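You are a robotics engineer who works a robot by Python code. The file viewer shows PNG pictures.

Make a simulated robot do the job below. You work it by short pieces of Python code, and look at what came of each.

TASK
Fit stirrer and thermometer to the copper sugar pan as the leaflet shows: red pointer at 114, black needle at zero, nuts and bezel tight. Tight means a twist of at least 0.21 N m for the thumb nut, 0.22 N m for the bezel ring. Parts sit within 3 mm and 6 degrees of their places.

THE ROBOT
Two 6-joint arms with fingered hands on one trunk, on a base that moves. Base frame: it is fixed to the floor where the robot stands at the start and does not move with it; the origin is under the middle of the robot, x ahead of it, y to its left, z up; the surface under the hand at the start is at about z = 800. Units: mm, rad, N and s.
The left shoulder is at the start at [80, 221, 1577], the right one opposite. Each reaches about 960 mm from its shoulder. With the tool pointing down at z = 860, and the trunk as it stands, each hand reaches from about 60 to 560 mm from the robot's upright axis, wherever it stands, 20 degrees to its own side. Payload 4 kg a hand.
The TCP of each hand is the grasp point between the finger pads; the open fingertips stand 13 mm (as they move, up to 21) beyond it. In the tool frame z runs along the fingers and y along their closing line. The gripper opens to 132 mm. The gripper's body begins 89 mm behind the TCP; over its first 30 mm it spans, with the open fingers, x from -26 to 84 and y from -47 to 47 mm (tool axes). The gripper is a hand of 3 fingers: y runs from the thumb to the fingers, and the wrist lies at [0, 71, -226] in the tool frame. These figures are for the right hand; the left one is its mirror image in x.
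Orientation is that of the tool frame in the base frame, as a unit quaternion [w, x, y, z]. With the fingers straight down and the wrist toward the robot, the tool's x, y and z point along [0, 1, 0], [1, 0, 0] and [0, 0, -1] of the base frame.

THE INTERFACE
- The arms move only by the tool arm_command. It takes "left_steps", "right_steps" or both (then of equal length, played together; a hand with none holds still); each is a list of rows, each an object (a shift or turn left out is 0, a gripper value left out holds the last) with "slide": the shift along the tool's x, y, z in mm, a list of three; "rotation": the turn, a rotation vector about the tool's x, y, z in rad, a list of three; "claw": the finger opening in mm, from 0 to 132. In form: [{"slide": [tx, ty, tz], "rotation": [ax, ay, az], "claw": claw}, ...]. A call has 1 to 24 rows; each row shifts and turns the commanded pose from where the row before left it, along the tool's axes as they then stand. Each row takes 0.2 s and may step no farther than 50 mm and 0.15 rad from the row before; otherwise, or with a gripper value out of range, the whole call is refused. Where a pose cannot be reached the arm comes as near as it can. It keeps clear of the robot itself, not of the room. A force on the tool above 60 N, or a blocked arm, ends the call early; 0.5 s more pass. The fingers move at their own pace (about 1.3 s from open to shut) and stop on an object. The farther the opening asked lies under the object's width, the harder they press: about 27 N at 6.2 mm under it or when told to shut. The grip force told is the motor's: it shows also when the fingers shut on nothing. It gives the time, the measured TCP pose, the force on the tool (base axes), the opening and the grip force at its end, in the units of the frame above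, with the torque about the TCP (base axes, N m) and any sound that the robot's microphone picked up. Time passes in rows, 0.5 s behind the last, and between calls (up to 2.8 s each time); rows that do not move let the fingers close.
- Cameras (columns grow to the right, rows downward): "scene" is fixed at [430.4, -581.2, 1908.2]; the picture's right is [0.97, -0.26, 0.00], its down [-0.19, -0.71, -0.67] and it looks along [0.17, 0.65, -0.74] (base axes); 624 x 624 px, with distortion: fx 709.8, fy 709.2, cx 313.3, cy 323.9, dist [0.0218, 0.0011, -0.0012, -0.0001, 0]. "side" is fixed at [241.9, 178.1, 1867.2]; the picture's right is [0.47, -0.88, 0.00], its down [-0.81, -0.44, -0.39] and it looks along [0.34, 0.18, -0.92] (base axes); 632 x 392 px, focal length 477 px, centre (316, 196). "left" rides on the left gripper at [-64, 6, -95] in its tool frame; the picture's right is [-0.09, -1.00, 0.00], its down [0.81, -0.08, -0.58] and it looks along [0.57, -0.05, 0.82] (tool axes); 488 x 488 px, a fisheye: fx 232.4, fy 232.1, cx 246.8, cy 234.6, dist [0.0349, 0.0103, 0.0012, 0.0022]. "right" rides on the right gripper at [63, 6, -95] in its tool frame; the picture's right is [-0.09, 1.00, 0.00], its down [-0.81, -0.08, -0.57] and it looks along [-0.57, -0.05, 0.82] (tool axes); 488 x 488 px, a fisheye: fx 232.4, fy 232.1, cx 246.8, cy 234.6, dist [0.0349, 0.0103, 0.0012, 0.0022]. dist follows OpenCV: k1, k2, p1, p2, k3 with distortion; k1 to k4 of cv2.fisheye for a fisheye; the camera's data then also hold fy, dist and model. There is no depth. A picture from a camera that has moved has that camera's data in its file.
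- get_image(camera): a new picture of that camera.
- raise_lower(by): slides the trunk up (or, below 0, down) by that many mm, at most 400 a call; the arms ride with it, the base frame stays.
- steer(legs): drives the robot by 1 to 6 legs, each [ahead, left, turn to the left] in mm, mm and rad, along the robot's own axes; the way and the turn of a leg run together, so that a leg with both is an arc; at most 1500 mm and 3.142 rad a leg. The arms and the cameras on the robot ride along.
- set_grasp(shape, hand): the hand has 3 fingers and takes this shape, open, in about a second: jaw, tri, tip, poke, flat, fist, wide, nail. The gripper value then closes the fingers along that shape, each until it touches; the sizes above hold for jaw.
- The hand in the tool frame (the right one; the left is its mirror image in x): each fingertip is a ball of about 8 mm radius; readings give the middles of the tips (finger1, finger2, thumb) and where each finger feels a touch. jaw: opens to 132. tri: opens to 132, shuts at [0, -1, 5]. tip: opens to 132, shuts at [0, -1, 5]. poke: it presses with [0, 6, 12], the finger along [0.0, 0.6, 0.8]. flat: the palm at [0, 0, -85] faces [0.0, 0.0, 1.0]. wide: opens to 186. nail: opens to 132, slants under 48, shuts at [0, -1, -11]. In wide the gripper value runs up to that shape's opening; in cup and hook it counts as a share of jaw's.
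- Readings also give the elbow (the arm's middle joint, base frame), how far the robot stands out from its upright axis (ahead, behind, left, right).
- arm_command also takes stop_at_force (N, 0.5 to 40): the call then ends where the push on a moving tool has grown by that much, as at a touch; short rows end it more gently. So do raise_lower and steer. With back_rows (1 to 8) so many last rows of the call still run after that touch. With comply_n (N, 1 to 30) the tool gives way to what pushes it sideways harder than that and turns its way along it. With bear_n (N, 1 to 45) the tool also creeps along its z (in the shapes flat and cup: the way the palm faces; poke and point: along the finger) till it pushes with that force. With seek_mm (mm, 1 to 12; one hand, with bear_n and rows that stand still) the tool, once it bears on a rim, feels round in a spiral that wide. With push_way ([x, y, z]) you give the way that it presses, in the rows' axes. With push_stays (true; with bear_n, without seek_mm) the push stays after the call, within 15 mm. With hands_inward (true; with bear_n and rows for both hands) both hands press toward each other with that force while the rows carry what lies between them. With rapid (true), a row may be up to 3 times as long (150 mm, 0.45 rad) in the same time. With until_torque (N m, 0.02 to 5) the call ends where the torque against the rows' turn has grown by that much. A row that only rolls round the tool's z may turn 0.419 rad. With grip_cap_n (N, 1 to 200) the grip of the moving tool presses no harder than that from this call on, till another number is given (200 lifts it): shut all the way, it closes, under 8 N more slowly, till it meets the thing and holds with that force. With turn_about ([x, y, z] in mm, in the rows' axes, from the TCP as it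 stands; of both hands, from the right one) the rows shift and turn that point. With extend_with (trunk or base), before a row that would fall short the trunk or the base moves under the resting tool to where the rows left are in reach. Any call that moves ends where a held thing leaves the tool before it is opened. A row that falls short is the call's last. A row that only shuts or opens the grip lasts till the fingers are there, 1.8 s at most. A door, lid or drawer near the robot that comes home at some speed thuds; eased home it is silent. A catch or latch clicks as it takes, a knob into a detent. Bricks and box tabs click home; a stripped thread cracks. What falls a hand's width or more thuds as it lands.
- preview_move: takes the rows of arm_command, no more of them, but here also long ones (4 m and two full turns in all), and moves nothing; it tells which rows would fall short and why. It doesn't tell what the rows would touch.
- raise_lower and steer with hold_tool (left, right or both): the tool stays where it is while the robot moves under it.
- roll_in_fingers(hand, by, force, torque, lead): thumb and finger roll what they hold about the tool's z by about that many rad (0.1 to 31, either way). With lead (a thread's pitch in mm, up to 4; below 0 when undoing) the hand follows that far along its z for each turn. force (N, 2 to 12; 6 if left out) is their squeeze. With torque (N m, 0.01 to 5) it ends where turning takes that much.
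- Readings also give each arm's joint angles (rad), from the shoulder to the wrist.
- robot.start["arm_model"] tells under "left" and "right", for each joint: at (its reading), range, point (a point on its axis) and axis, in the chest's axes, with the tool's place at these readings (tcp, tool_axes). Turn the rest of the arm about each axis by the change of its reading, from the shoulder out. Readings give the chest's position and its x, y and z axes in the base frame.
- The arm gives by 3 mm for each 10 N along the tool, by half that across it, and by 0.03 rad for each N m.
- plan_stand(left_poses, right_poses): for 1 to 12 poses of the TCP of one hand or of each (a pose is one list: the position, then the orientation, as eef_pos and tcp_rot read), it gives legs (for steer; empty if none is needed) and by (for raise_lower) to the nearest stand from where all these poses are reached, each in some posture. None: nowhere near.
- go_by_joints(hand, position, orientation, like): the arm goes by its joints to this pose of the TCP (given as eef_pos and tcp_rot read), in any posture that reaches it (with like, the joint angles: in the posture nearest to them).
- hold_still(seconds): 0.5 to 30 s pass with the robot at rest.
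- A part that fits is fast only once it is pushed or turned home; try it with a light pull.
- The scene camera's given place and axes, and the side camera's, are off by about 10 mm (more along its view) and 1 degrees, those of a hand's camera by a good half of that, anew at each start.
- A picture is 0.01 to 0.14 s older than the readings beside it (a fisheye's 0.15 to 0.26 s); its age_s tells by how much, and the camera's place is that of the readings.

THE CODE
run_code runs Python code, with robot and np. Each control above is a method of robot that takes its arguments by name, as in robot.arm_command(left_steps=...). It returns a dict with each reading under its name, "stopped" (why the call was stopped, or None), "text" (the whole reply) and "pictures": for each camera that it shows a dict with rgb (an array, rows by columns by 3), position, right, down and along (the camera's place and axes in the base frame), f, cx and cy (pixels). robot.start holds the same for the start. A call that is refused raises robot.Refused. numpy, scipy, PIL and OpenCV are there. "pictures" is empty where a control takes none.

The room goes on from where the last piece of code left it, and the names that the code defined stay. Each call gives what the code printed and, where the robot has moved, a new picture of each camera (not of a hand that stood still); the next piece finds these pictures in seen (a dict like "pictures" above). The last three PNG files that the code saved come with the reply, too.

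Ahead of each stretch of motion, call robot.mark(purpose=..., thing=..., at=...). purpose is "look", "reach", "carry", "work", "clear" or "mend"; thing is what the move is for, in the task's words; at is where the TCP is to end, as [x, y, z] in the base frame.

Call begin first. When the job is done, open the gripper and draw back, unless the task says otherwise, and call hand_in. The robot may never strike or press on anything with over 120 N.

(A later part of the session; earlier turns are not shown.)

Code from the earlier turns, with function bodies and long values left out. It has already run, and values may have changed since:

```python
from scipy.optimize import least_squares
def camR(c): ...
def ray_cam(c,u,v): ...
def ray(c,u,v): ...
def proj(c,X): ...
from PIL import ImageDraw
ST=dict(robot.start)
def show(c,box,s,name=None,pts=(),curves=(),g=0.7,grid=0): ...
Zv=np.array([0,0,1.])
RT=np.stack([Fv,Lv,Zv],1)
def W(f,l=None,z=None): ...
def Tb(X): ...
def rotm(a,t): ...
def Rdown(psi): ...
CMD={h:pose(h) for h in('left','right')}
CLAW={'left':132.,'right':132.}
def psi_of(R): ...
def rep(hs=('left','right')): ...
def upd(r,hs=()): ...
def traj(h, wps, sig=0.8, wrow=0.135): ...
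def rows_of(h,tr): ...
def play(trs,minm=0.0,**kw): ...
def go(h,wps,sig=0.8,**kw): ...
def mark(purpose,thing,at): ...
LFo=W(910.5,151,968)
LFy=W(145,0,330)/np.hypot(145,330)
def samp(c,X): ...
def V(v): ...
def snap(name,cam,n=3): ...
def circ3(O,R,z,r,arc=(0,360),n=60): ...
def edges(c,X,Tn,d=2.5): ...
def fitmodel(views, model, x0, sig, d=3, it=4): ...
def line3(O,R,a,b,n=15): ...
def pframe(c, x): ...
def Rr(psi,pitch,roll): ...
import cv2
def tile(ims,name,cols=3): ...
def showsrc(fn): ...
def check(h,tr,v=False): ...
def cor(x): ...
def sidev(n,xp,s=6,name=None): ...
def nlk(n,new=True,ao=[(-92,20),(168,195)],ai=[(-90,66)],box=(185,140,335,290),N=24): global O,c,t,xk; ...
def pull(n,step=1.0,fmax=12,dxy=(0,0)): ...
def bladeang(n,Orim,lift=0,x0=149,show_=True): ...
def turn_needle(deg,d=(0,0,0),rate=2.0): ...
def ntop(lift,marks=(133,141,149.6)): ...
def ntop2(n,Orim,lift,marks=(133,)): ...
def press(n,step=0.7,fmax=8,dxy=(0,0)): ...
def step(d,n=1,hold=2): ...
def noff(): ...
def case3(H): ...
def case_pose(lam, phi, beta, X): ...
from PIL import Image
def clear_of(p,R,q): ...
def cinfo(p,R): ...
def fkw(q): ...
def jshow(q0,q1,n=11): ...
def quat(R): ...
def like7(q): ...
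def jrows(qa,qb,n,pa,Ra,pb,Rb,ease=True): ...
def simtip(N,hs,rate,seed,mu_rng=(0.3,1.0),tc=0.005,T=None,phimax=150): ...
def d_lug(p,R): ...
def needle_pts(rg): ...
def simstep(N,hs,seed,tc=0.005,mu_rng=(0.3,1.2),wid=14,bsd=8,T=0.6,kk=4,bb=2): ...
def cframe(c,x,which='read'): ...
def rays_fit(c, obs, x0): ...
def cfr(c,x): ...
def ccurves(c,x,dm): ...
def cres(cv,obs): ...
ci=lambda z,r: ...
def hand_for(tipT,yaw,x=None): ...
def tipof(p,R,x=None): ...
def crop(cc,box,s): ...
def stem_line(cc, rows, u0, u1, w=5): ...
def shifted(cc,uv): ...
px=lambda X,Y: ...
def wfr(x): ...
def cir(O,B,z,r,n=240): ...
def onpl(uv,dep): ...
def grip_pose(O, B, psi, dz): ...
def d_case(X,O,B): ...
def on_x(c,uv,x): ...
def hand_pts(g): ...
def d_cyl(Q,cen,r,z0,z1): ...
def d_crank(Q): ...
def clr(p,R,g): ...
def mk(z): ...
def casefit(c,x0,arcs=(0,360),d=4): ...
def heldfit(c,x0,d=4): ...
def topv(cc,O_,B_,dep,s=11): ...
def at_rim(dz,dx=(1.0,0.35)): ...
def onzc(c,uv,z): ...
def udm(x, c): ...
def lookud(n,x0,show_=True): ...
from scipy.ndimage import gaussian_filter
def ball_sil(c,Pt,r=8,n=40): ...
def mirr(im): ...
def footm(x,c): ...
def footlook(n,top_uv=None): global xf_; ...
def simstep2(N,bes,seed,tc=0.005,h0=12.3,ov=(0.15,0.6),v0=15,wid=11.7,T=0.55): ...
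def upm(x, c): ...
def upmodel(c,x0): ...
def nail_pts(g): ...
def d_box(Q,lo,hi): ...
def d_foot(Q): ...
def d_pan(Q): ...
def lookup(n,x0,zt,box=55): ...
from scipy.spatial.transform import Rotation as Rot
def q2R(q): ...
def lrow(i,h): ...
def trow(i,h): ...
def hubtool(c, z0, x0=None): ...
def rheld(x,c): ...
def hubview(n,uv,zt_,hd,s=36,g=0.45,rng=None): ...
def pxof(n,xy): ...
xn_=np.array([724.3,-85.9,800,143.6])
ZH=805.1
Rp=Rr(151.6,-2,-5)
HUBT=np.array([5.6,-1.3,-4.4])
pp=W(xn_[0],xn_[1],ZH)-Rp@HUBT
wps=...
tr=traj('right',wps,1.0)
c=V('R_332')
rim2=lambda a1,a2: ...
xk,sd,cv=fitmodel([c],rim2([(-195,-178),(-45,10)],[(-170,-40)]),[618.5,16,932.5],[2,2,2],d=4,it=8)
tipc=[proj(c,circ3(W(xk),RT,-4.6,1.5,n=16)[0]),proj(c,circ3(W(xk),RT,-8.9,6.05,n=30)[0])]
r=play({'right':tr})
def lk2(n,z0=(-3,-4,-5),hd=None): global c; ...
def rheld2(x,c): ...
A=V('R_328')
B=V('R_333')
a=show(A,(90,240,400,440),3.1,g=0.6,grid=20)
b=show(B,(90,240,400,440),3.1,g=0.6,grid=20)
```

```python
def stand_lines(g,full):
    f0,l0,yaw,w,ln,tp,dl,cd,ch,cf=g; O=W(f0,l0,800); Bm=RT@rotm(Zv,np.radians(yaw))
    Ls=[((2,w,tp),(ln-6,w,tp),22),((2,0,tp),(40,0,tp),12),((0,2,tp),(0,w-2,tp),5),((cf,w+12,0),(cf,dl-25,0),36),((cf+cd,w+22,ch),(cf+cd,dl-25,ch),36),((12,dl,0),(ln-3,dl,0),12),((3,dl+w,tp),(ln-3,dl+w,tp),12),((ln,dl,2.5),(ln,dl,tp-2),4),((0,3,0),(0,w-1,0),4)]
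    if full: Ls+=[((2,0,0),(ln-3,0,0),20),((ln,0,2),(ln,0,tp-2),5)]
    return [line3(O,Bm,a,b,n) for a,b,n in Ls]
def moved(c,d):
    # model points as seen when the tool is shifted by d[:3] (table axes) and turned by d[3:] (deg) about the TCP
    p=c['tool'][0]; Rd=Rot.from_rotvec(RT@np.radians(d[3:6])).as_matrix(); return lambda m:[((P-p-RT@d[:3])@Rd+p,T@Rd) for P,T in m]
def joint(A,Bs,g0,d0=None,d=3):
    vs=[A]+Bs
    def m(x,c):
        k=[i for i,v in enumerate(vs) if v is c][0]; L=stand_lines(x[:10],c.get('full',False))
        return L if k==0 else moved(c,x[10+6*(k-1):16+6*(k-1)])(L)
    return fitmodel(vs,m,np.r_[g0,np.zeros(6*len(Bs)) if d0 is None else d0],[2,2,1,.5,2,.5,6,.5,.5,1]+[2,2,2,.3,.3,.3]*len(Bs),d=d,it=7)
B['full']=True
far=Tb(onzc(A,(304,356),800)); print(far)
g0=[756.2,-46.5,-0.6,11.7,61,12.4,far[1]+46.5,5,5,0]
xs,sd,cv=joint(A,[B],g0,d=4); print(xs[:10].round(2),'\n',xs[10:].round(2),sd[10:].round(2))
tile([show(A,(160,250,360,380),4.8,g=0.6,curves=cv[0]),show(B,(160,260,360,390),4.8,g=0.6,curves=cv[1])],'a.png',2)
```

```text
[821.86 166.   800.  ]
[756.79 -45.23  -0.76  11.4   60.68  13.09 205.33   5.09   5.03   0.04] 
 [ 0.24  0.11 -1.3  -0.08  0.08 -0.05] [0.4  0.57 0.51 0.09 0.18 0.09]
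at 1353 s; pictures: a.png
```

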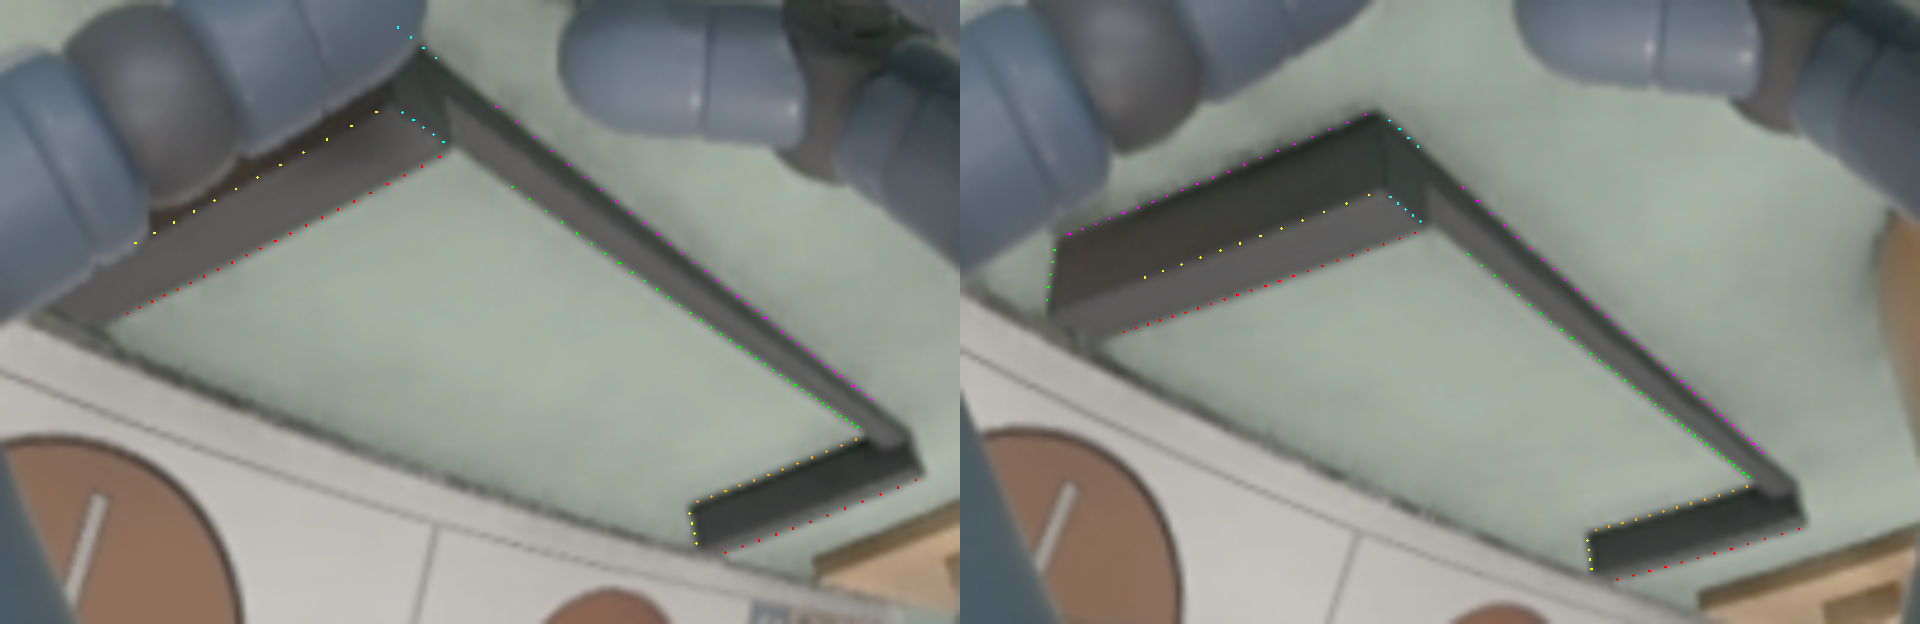

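```python
def stand_lines(g,full):
    f0,l0,yaw,w,ln,tp,dl,cd,ch,w2=g; O=W(f0,l0,800); Bm=RT@rotm(Zv,np.radians(yaw)); cf=0
    Ls=[((2,w,tp),(ln-6,w,tp),30),((2,0,tp),(40,0,tp),16),((0,2,tp),(0,w-2,tp),5),((cf,w+3,0),(cf,90,0),30),((cf,92,0),(cf,dl-25,0),20),((cf+cd,w+20,ch),(cf+cd,90,ch),26),((cf+cd,92,ch),(cf+cd,dl-25,ch),20),((14,dl,0),(ln-3,dl,0),16),((3,dl+w+w2,tp),(ln-6,dl+w+w2,tp),16),((ln,dl,2.5),(ln,dl,tp-2),5)]
    if full: Ls+=[((2,0,0),(ln-3,0,0),20),((ln,0,2),(ln,0,tp-2),5),((0,1.5,0),(0,w,0),5)]
    return [line3(O,Bm,a,b,n) for a,b,n in Ls]
def joint(A,Bs,g0,d0=None,d=3):
    vs=[A]+Bs
    def m(x,c):
        k=[i for i,v in enumerate(vs) if v is c][0]; L=stand_lines(x[:10],c.get('full',False))
        return L if k==0 else moved(c,x[10+6*(k-1):16+6*(k-1)])(L)
    return fitmodel(vs,m,np.r_[g0,np.zeros(6*len(Bs)) if d0 is None else d0],[2,2,1,.5,2,.5,6,.5,.5,4]+[2,2,2,.3,.3,.3]*len(Bs),d=d,it=7)
g0=np.r_[xs[:9],-2]; Bs=[V(n) for n in['R_325','R_326','R_327','R_330']]+[B]
d0=np.r_[0,-1,2.5,0,0,0, 0,-1,2.5,0,0,0, np.zeros(12),0,0,-1,0,0,0]
xs,sd,cv=joint(A,Bs,g0,d0,d=3); print(xs[:10].round(2))
for k,n in enumerate(['R_325','R_326','R_327','R_330','R_333']): d=xs[10+6*k:16+6*k]; print(n,d.round(2),sd[10+6*k:13+6*k].round(2),'z eff %.2f'%(Bs[k]['tool'][0][2]+d[2]),'read %.1f'%Bs[k]['read'][0][2])
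print(A['tool'][0][2]); GS=xs[:10].copy()
tile([show(A,(160,250,360,380),4.8,g=0.6,curves=cv[0]),show(B,(160,260,360,390),4.8,g=0.6,curves=cv[-1])],'a.png',2)
```

```text
[756.86 -45.35  -0.72  11.28  60.98  13.26 205.75   5.15   5.08  -1.03]
R_325 [-0.56 -0.67  2.82  0.18 -0.2  -0.22] [0.44 0.72 0.69] z eff 803.95 read 803.8
R_326 [-0.47 -0.5   2.73  0.2   0.04 -0.36] [0.43 0.69 0.65] z eff 801.86 read 801.3
R_327 [ 0.1   0.25 -0.33 -0.05  0.03 -0.  ] [0.43 0.69 0.64] z eff 800.57 read 800.9
R_330 [-0.46  0.52 -1.48  0.03  0.05 -0.06] [0.48 0.75 0.81] z eff 811.22 read 810.8
R_333 [ 0.2  -0.33 -0.92 -0.14  0.13 -0.01] [0.34 0.49 0.45] z eff 803.33 read 801.9
800.3
at 1353 s; pictures: a.png
```

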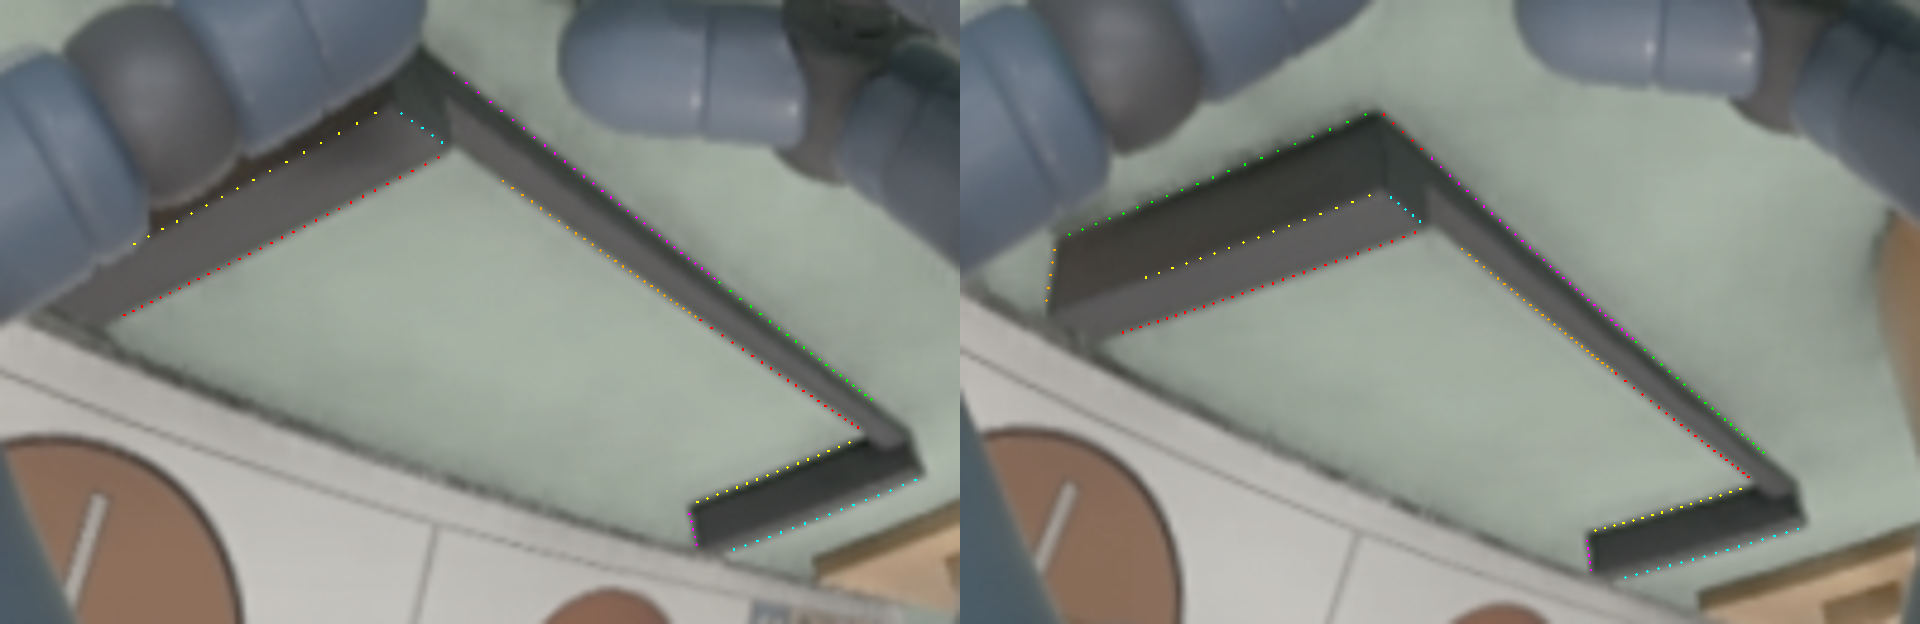

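```python
p,R=CMD['right']
r=go('right',[(p+R@np.array([1.25,2.65,2.2]),R,1.2,12)],sig=0.4); print(ST['right_fingertips'],r.get('right_touch'))
def zeff(c,d0=(0,0,-1)):
    c['full']=True
    x,sd,cv=fitmodel([c],lambda x,c:moved(c,x)(stand_lines(GS,True)),[*d0,0,0,0],[2,2,2,.3,.3,.3],d=3,it=7); return c['tool'][0][2]+x[2],x,sd
def lk3(n):
    global ZH
    x,top_=lk2(n); ze,d,sd=zeff(c); p,R=c['tool']; C=(c['position']-p)@R
    zw=lambda z:ze+(R@(C+(top_-C)*(z-C[2])/(top_[2]-C[2])))[2]; z0=-4+(804.68-zw(-4))/(zw(-3)-zw(-4)); ht=C+(top_-C)*(z0-C[2])/(top_[2]-C[2])
    print('z eff %.2f read %.1f'%(ze,c['read'][0][2]),d.round(2),'-> hub top',ht.round(2)); return x,ht
ZH=805.9; xn_[:2]=Tb(p+R@np.array([6.8,1.35,-2.2]))[:2]
x,ht=lk3('R_334')
```

```text
right T [723.7 -79.5 802.1] psi 151.7 tilt 5.3 d_cmd [0.8 0.1 0.1] 0.1 deg F [0.1 0.3 0.3] Tq [-0.02 -0.02  0.  ] gap 11.2 grip 0.1
[[11.9, 14.2, -11.1], [-11.4, 14.2, -10.9], [0.0, -14.8, -12.5]] None
fit [ 6.05 -0.65 -0.06  2.01  4.92 98.24] hub top [ 5.68 -0.5  -4.35] heading 143.4 [array([ 4.79, -0.5 , -3.  ]), array([ 5.45, -0.5 , -4.  ]), array([ 6.11, -0.5 , -5.  ])]
z eff 801.92 read 802.1 [ 0.69 -1.03 -0.12 -0.14  0.12 -0.02] -> hub top [ 4.94 -0.5  -3.22]
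at 1354 s; pictures: scene, side, a.png
```

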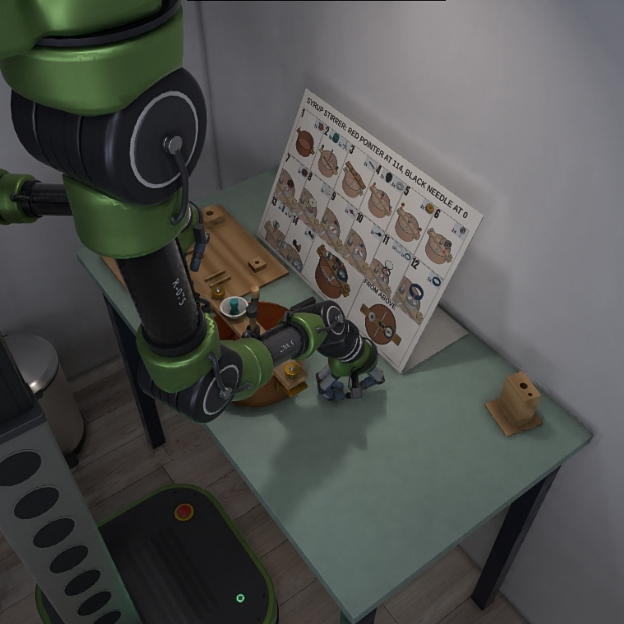

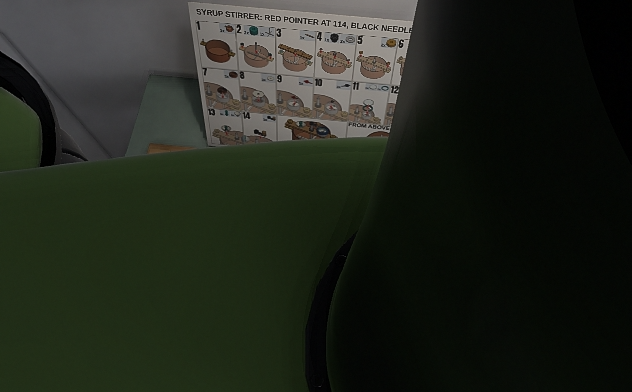

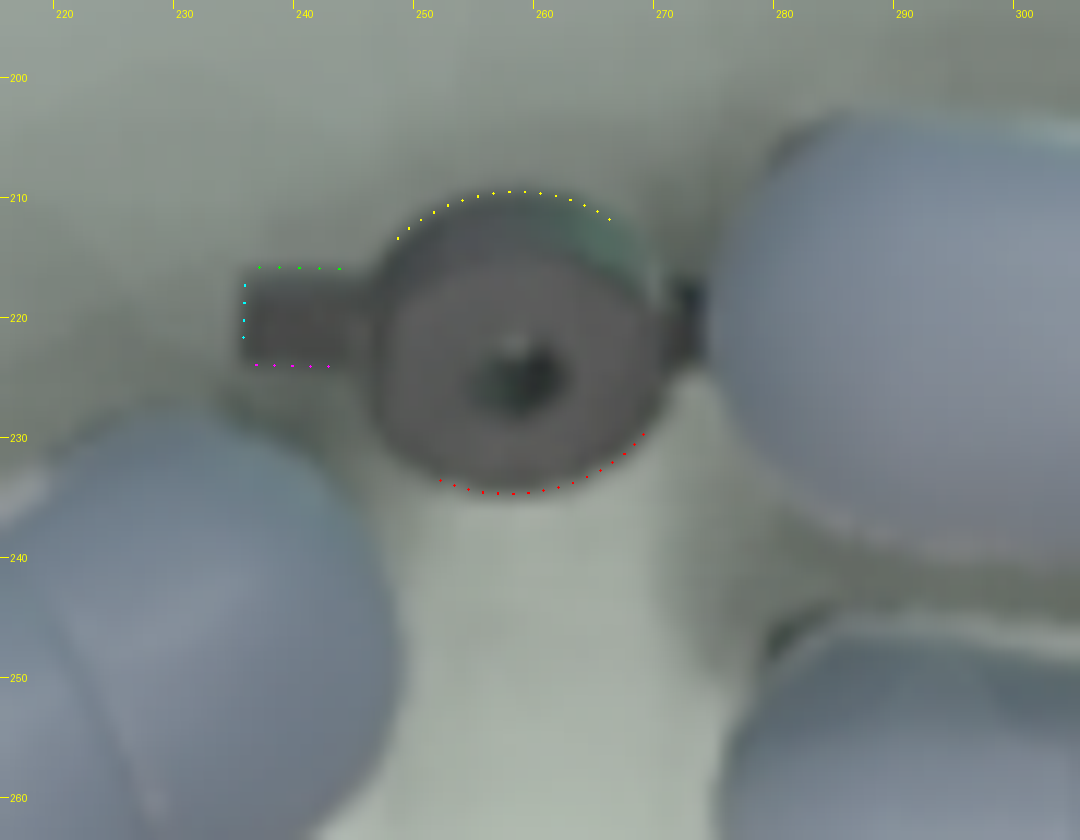

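```python
p,R=CMD['right']
r=go('right',[(p+R@np.array([-0.5,0.75,1.2]),R,0.7,12)],sig=0.3); print(ST['right_fingertips'],r.get('right_touch'))
ZH=805.0
x,ht=lk3('R_335')
```

```text
right T [722.7 -78.6 799.2] psi 151.7 tilt 5.3 d_cmd [ 0.1  0.1 -1.7] 0.1 deg F [-0.4  0.3  1.4] Tq [0.   0.   0.02] gap 11.5 grip 0.0
[[11.9, 14.2, -11.1], [-11.4, 14.2, -10.9], [0.0, -14.8, -12.5]] [None, None, [4.4, -13.3, -0.9]]
fit [ 5.35 -2.41 -0.29  2.02  4.92 96.92] hub top [ 4.98 -2.26 -4.57] heading 144.7 [array([ 3.94, -2.29, -3.  ]), array([ 4.61, -2.27, -4.  ]), array([ 5.27, -2.25, -5.  ])]
z eff 801.03 read 799.2 [-0.48 -1.33  0.11 -0.13  0.11  0.02] -> hub top [ 4.71 -2.27 -4.16]
at 1354 s; pictures: scene, side, a.png
```

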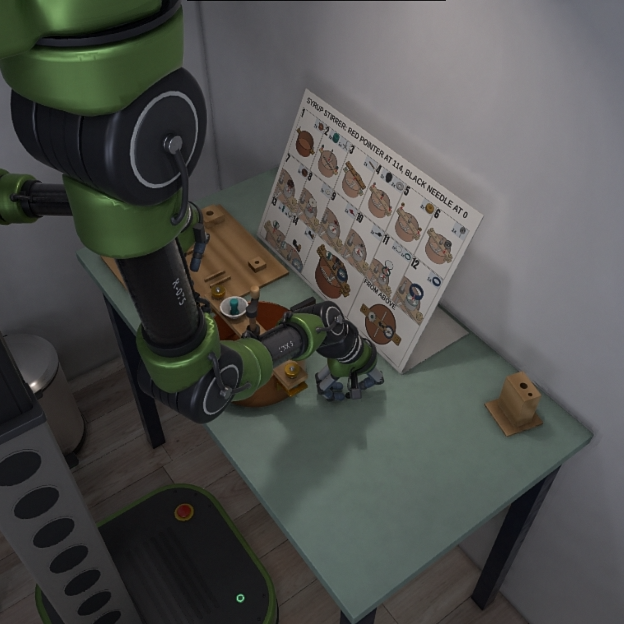

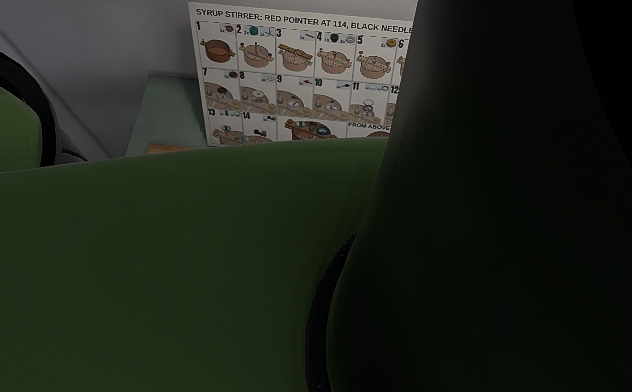

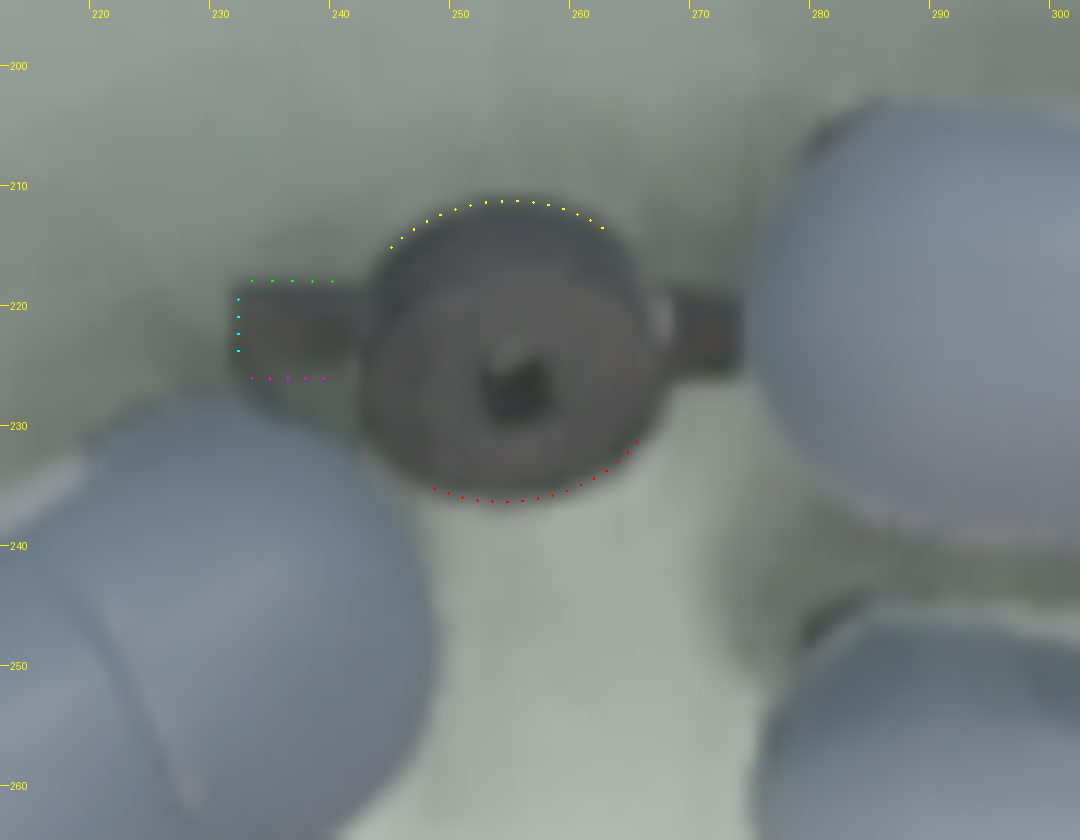

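```python
p,R=CMD['right']; L=Rdown(151.6)
r=go('right',[(p-L[:,0]*0.8-L[:,1]*0.5,R,0.5,12)],sig=0.3); print(ST['right_fingertips'],r.get('right_touch'))
x,ht=lk3('R_336')
```

```text
right T [722.2 -78.8 798.4] psi 151.7 tilt 5.3 d_cmd [-1.2 -0.5 -2.5] 0.1 deg F [ 0.2 -0.7  1.7] Tq [-0.   -0.03  0.  ] gap 11.6 grip 0.0
[[11.9, 14.2, -11.1], [-11.4, 14.2, -10.9], [0.0, -14.8, -12.5]] [None, None, [5.1, -13.0, -2.1]]
fit [ 5.48 -2.43 -0.29  2.01  4.92 97.14] hub top [ 5.11 -2.28 -4.57] heading 144.5 [array([ 4.07, -2.31, -3.  ]), array([ 4.73, -2.29, -4.  ]), array([ 5.4 , -2.27, -5.  ])]
z eff 799.94 read 798.4 [-0.87 -0.9  -0.98 -0.12  0.11  0.04] -> hub top [ 5.62 -2.27 -5.33]
at 1355 s; pictures: scene, side, a.png
```

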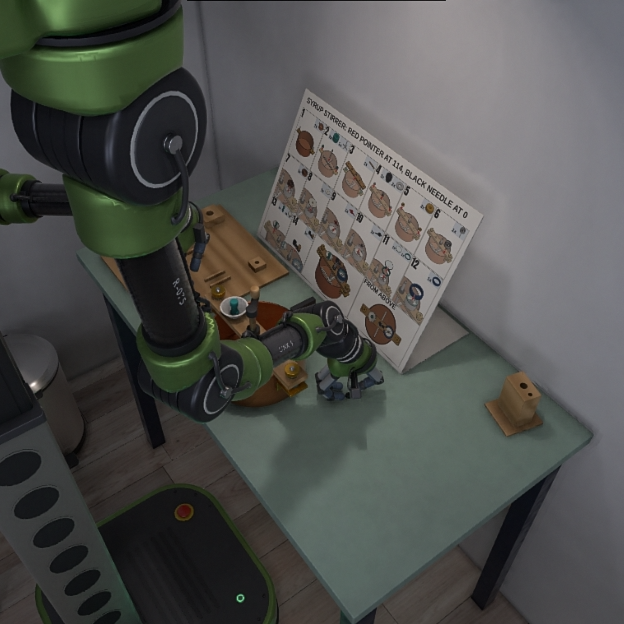

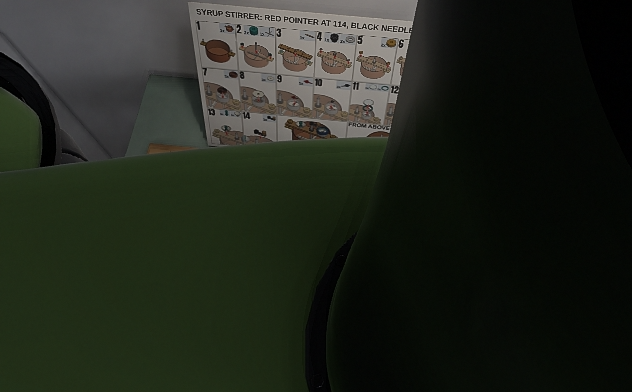

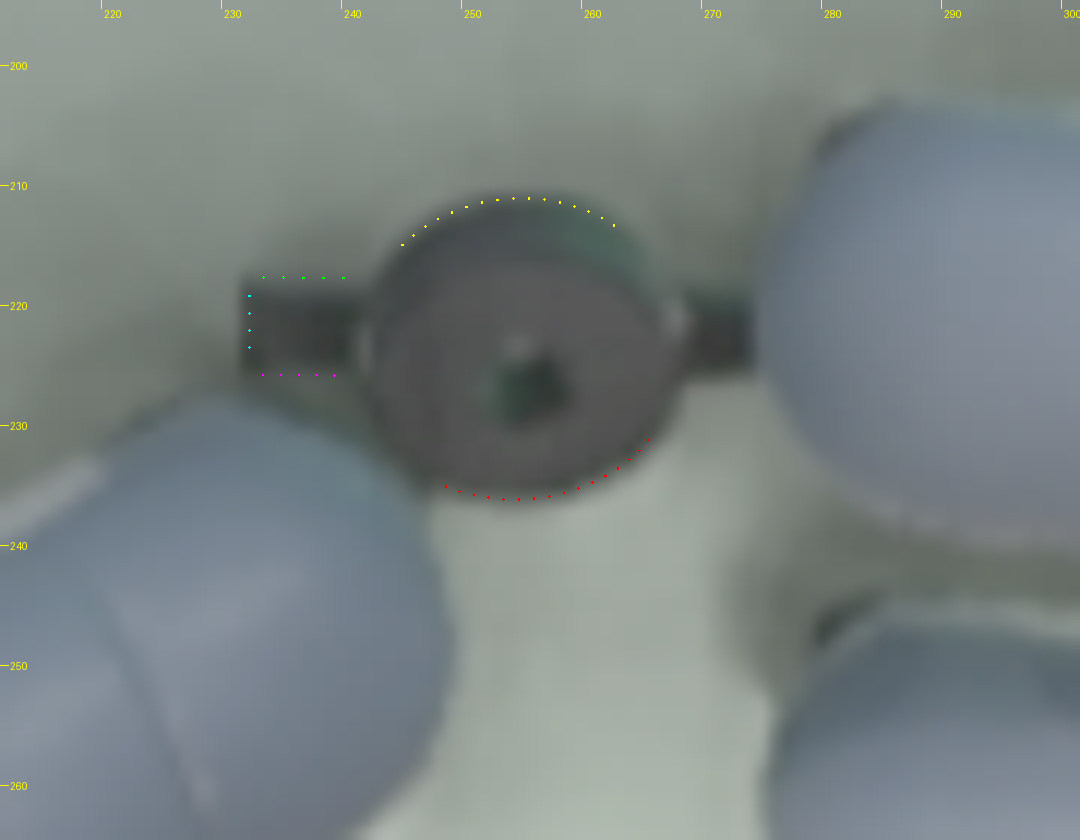

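```python
r=upd(robot.arm_command(right_steps=[{'claw':17},{},{}])); CLAW['right']=17; rep(('right',)); print(ST['right_fingertips'],r.get('right_touch'),r.get('right_mean force'))
x,ht=lk3('R_337')
show(c,(0,0,488,488),2.2,'b.png',g=0.6,grid=40); print(LFo,LFy)
```

```text
right T [724.5 -79.9 800.5] psi 151.8 tilt 5.3 d_cmd [ 1.1 -1.7 -0.4] 0.2 deg F [0.7 0.3 1. ] Tq [0. 0. 0.] gap 17.5 grip 0.0
[[12.3, 15.8, -10.3], [-12.2, 16.7, -11.4], [-0.6, -18.8, -10.6]] [None, None, [5.4, -17.1, -1.3]] [-0.29, -0.15, 0.82]
fit [ 7.06 -2.51 -0.44  2.    4.9  98.02] hub top [ 6.69 -2.36 -4.72] heading 143.6 [array([ 5.58, -2.39, -3.  ]), array([ 6.23, -2.37, -4.  ]), array([ 6.87, -2.36, -5.  ])]
z eff 800.44 read 800.5 [-0.38  0.28 -0.48 -0.13  0.11 -0.01] -> hub top [ 6.83 -2.36 -4.94]
[787.64 481.08 968.  ] [0.37 0.15 0.92]
at 1356 s; pictures: scene, right, side, a.png, b.png
```

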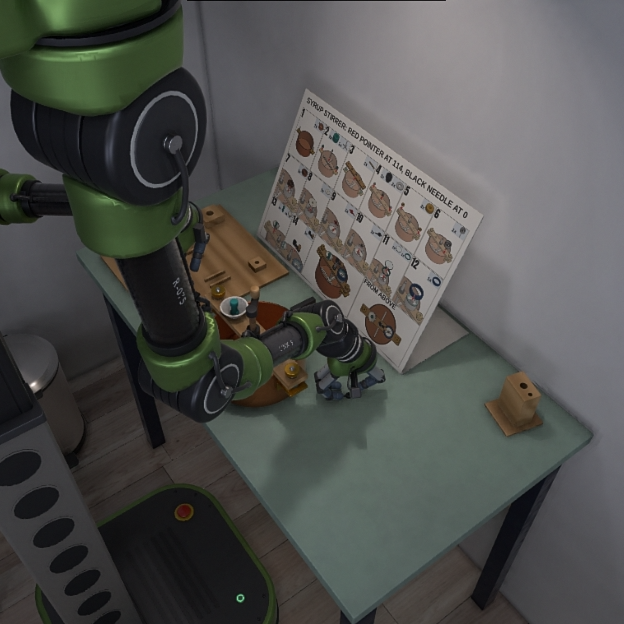

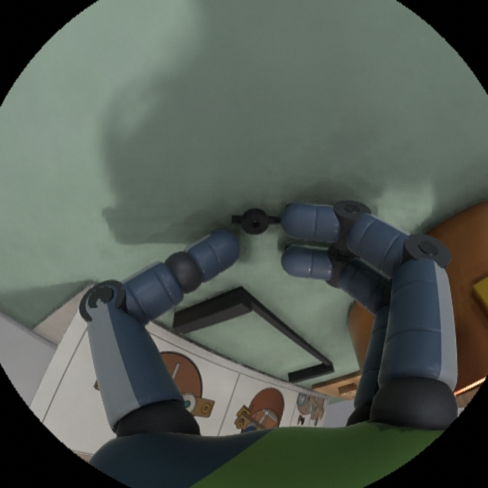

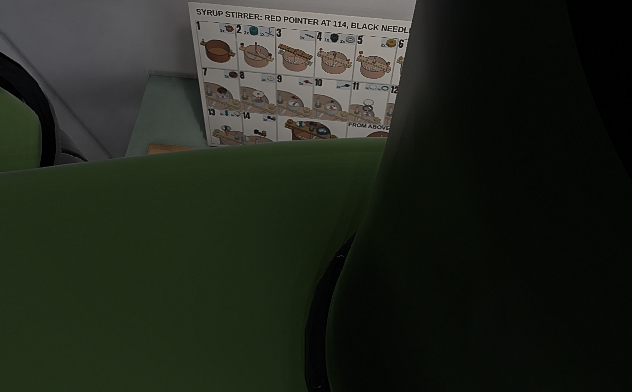

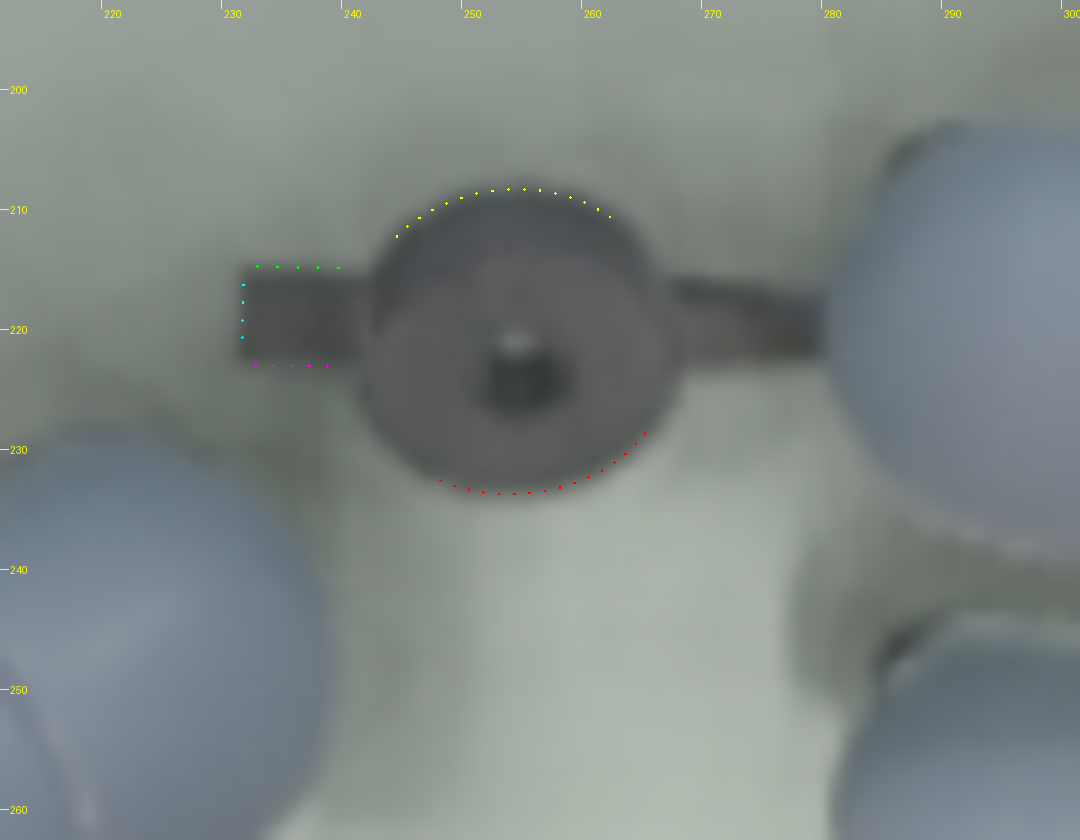

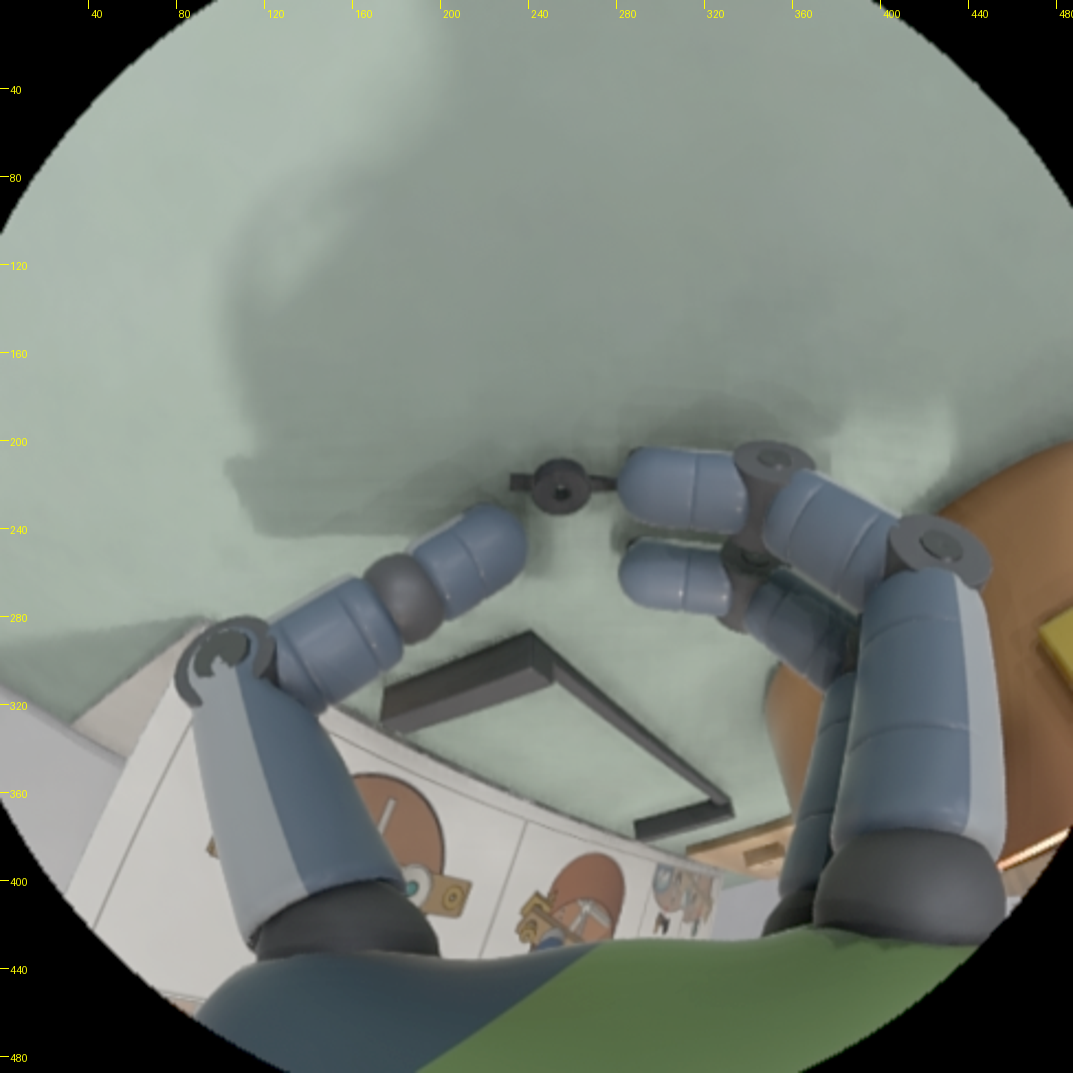

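```python
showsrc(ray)
def scene_pts(c):
    u,v=np.meshgrid(np.arange(488.),np.arange(488.)); D=np.array(ray(c,np.stack([u,v],-1).reshape(-1,2))).reshape(488,488,3); C=c['position']; T=np.full((488,488),1e4)
    t=(803-C[2])/D[...,2]; T=np.where((t>0)&(t<T),t,T)
    n=np.cross(LFy,RT[:,1]); n/=np.linalg.norm(n); t=((LFo-C)@n)/(D@n); X=(C+D*t[...,None])@RT; T=np.where((t>0)&(t<T)&(X[...,1]>-112)&(X[...,1]<330),t,T)
    Ct=Tb(C); Dt=D@RT; o=Ct[:2]-[616.5,79]; a=(Dt[...,:2]**2).sum(-1); b=Dt[...,:2]@o; q=b*b-a*(o@o-106**2); t=(-b-np.sqrt(np.maximum(q,0)))/a; z=Ct[2]+t*Dt[...,2]; T=np.where((q>0)&(t>0)&(t<T)&(z<890),t,T)
    T[270:312,465:]=np.linalg.norm(Ct-[625,-62,880])
    return C+D*T[...,None],T
def relmove(A,B):
    X,T=scene_pts(A); g=lambda c:gaussian_filter(np.log(c['f32'].mean(2)+8),1.0); Ia,Ib=g(A),g(B); hp=lambda I:I-gaussian_filter(I,5); Ia,Ib=hp(Ia).astype(np.float32),hp(Ib).astype(np.float32)
    m=Image.new('L',(488,488),0); d=ImageDraw.Draw(m)
    for poly in ([(168,312),(245,280),(262,290),(345,362),(345,385),(322,395),(320,418),(205,418),(200,385),(175,345),(160,322)],[(8,316),(72,296),(78,340),(98,430),(60,440),(25,390)],[(440,212),(478,196),(482,330),(468,330),(466,260),(455,225)],[(338,305),(356,300),(358,360),(342,358)],[(238,206),(268,206),(268,236),(250,236),(238,222)]): d.polygon(poly,fill=1)
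    gy,gx=np.gradient(Ia); M=(np.array(m)>0)&(np.hypot(gx,gy)>0.008)&(T<600); P=X[M]; a=Ia[M]; p=A['tool'][0]; w=np.where((P@RT)[:,1]<-70,2.0,1.0)
    def f(x):
        Rd=Rot.from_rotvec(RT@np.radians(x[3:6])).as_matrix(); uv=proj(A,(P-p-RT@x[:3])@Rd+p).astype(np.float32)
        return (cv2.remap(Ib,uv[None,:,0],uv[None,:,1],cv2.INTER_CUBIC)[0]-a*x[6])*w
    x0=np.r_[Tb(B['tool'][0]-p)*0.7,0,0,0,1]
    s=least_squares(lambda x:np.r_[f(x),x[3:6]*0.15],x0,jac=lambda x:np.stack([(np.r_[f(x+e),(x+e)[3:6]*.15]-np.r_[f(x-e),(x-e)[3:6]*.15])/2/e.sum() for e in np.diag([.15,.15,.15,.06,.06,.06,.05])],1),loss='soft_l1',f_scale=0.02)
    return s.x[:6],M.sum()
for a_,b_ in[('R_333','R_334'),('R_334','R_335'),('R_335','R_336'),('R_336','R_337'),('R_334','R_337')]:
    d,n=relmove(V(a_),V(b_)); print(a_,b_,d.round(2),'tool',((RT@d[:3])@Rp).round(2),'cmd',((V(b_)['tool'][0]-V(a_)['tool'][0])@Rp).round(2),n)
```

```text
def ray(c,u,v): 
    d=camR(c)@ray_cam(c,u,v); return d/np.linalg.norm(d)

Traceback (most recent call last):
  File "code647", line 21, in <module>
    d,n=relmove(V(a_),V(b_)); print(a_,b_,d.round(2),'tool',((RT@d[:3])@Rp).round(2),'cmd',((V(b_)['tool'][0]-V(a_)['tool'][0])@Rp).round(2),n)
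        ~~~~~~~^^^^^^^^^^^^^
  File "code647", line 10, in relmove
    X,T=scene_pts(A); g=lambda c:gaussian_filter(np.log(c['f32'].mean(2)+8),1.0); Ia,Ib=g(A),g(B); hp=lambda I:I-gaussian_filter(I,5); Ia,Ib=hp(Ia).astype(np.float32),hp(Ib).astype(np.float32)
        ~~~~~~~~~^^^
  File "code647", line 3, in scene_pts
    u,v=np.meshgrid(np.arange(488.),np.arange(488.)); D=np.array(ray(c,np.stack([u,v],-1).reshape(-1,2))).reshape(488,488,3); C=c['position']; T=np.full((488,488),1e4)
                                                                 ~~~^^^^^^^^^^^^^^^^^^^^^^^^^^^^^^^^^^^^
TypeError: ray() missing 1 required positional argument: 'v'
at 1356 s; pictures: none, as the robot has not moved
```

```python
cA=V('R_337'); gs=np.arange(0,496,8.); 
Dg=np.array([[ray_cam(cA,u,v) for u in gs] for v in gs]); Dg/=np.linalg.norm(Dg,axis=-1,keepdims=True)
from scipy.interpolate import RectBivariateSpline
DR=np.stack([RectBivariateSpline(gs,gs,np.nan_to_num(Dg[...,k]),kx=1,ky=1)(np.arange(488.),np.arange(488.)) for k in range(3)],-1); DR/=np.linalg.norm(DR,axis=-1,keepdims=True)+1e-9
def scene_pts(c):
    D=DR@camR(c).T; C=c['position']; T=np.full((488,488),1e4)
    with np.errstate(all='ignore'):
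        t=(803-C[2])/D[...,2]; T=np.where((t>0)&(t<T),t,T)
        n=np.cross(LFy,RT[:,1]); n/=np.linalg.norm(n); t=((LFo-C)@n)/(D@n); X=(C+D*t[...,None])@RT; T=np.where((t>0)&(t<T)&(X[...,1]>-112)&(X[...,1]<330),t,T)
        Ct=Tb(C); Dt=D@RT; o=Ct[:2]-[616.5,79]; a=(Dt[...,:2]**2).sum(-1); b=Dt[...,:2]@o; q=b*b-a*(o@o-106**2); t=(-b-np.sqrt(np.maximum(q,0)))/a; z=Ct[2]+t*Dt[...,2]; T=np.where((q>0)&(t>0)&(t<T)&(z<890),t,T)
    T[270:312,465:]=np.linalg.norm(Ct-[625,-62,880])
    return C+D*T[...,None],T
X,T=scene_pts(cA); print(np.abs(proj(cA,X[200:400:50,100:450:50].reshape(-1,3))-np.stack(np.meshgrid(np.arange(100,450,50),np.arange(200,400,50)),-1).reshape(-1,2)).max())
def relmove(A,B):
    X,T=scene_pts(A); g=lambda c:gaussian_filter(np.log(c['f32'].mean(2)+8),1.0); Ia,Ib=g(A),g(B); hp=lambda I:I-gaussian_filter(I,5); Ia,Ib=hp(Ia).astype(np.float32),hp(Ib).astype(np.float32)
    m=Image.new('L',(488,488),0); d=ImageDraw.Draw(m)
    for poly in ([(168,312),(245,280),(262,290),(345,362),(345,385),(322,395),(320,418),(205,418),(200,385),(175,345),(160,322)],[(8,316),(72,296),(78,340),(98,430),(60,440),(25,390)],[(440,212),(478,196),(482,330),(468,330),(466,260),(455,225)],[(338,305),(356,300),(358,360),(342,358)],[(238,206),(266,206),(266,236),(252,236),(238,222)]): d.polygon(poly,fill=1)
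    gy,gx=np.gradient(Ia); M=(np.array(m)>0)&(np.hypot(gx,gy)>0.008)&(T<600); P=X[M]; vv,uu=np.nonzero(M); off=np.stack([uu,vv],1)-proj(A,P); a=Ia[M]; p=A['tool'][0]
    def f(x):
        Rd=Rot.from_rotvec(RT@np.radians(x[3:6])).as_matrix(); uv=(proj(A,(P-p-RT@x[:3])@Rd+p)+off).astype(np.float32)
        return np.r_[cv2.remap(Ib,uv[None,:,0],uv[None,:,1],cv2.INTER_CUBIC)[0]-a*x[6],x[3:6]*.15]
    x0=np.r_[Tb(B['tool'][0]-p)*0.7,0,0,0,1]
    s=least_squares(f,x0,jac=lambda x:np.stack([(f(x+e)-f(x-e))/2/e.sum() for e in np.diag([.15,.15,.15,.06,.06,.06,.05])],1),loss='soft_l1',f_scale=0.02)
    return s.x[:6],M.sum()
for a_,b_ in[('R_333','R_334'),('R_334','R_335'),('R_335','R_336'),('R_336','R_337'),('R_334','R_337')]:
    d,n=relmove(V(a_),V(b_)); print(a_,b_,d.round(2),'tool',((RT@d[:3])@Rp).round(2),'cmd',((V(b_)['tool'][0]-V(a_)['tool'][0])@Rp).round(2),n)
```

```text
0.011754578885415867
R_333 R_334 [-2.46 -0.49 -1.16 -0.06  0.02 -0.01] tool [1.7  1.89 1.08] cmd [1.25 2.65 2.2 ] 19767
R_334 R_335 [-1.65  0.52 -0.75 -0.03 -0.01  0.01] tool [0.4  1.67 0.78] cmd [-0.5   0.75  1.2 ] 20017
R_335 R_336 [ 0.19  0.5  -0.63 -0.08  0.01  0.01] tool [-0.47  0.05  0.67] cmd [-0.8  -0.5   0.05] 20129
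R_336 R_337 [ 0.54  1.19  0.43  0.   -0.05 -0.03] tool [-1.34  0.1  -0.32] cmd [0. 0. 0.] 20027
R_334 R_337 [-0.88  2.36 -1.08 -0.1  -0.08 -0.02] tool [-1.56  1.86  1.29] cmd [-1.3   0.25  1.25] 20017
at 1356 s; pictures: none, as the robot has not moved
```

```python
p,R=CMD['right']; L=Rdown(151.6); hb=np.array([7,-2.3,-5.2]); Rp2=Rr(151.6,-3.3,-5)
p1=p+R@hb-Rp2@hb+L[:,0]*1.5-L[:,1]*0.6+Zv*0.9
rows=rows_of('right',traj('right',[(p1,Rp2,0.9,23)],0.3)); 
r=upd(robot.arm_command(right_steps=rows+[{},{},{}])); CMD['right']=(p1,Rp2); CLAW['right']=23; rep(('right',)); print(ST['right_fingertips'],r.get('right_touch'),r.get('right_mean force'))
x,ht=lk3('R_338'); print(relmove(V('R_337'),V('R_338'))[0].round(2))
```

```text
right T [723.9 -79.1 799.8] psi 151.8 tilt 5.8 d_cmd [ 0.8  0.7 -2.1] 0.2 deg F [0.1 0.4 1. ] Tq [0.02 0.01 0.04] gap 21.7 grip 0.1
[[11.6, 19.0, -10.2], [-11.7, 19.1, -10.8], [0.2, -19.9, -12.0]] [None, None, [4.8, -18.8, -0.5]] [-0.16, 0.33, 1.03]
fit [ 5.64 -2.05  0.61  3.29  4.91 98.02] hub top [ 5.27 -1.8  -3.67] heading 143.6 [array([ 4.84, -1.81, -3.  ]), array([ 5.49, -1.8 , -4.  ]), array([ 6.14, -1.79, -5.  ])]
z eff 801.25 read 799.8 [-0.28  0.38 -0.63 -0.07  0.03 -0.04] -> hub top [ 5.52 -1.8  -4.04]
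[-0.27 -1.47  0.79  0.66  0.99 -0.  ]
at 1358 s; pictures: scene, right, side, a.png
```

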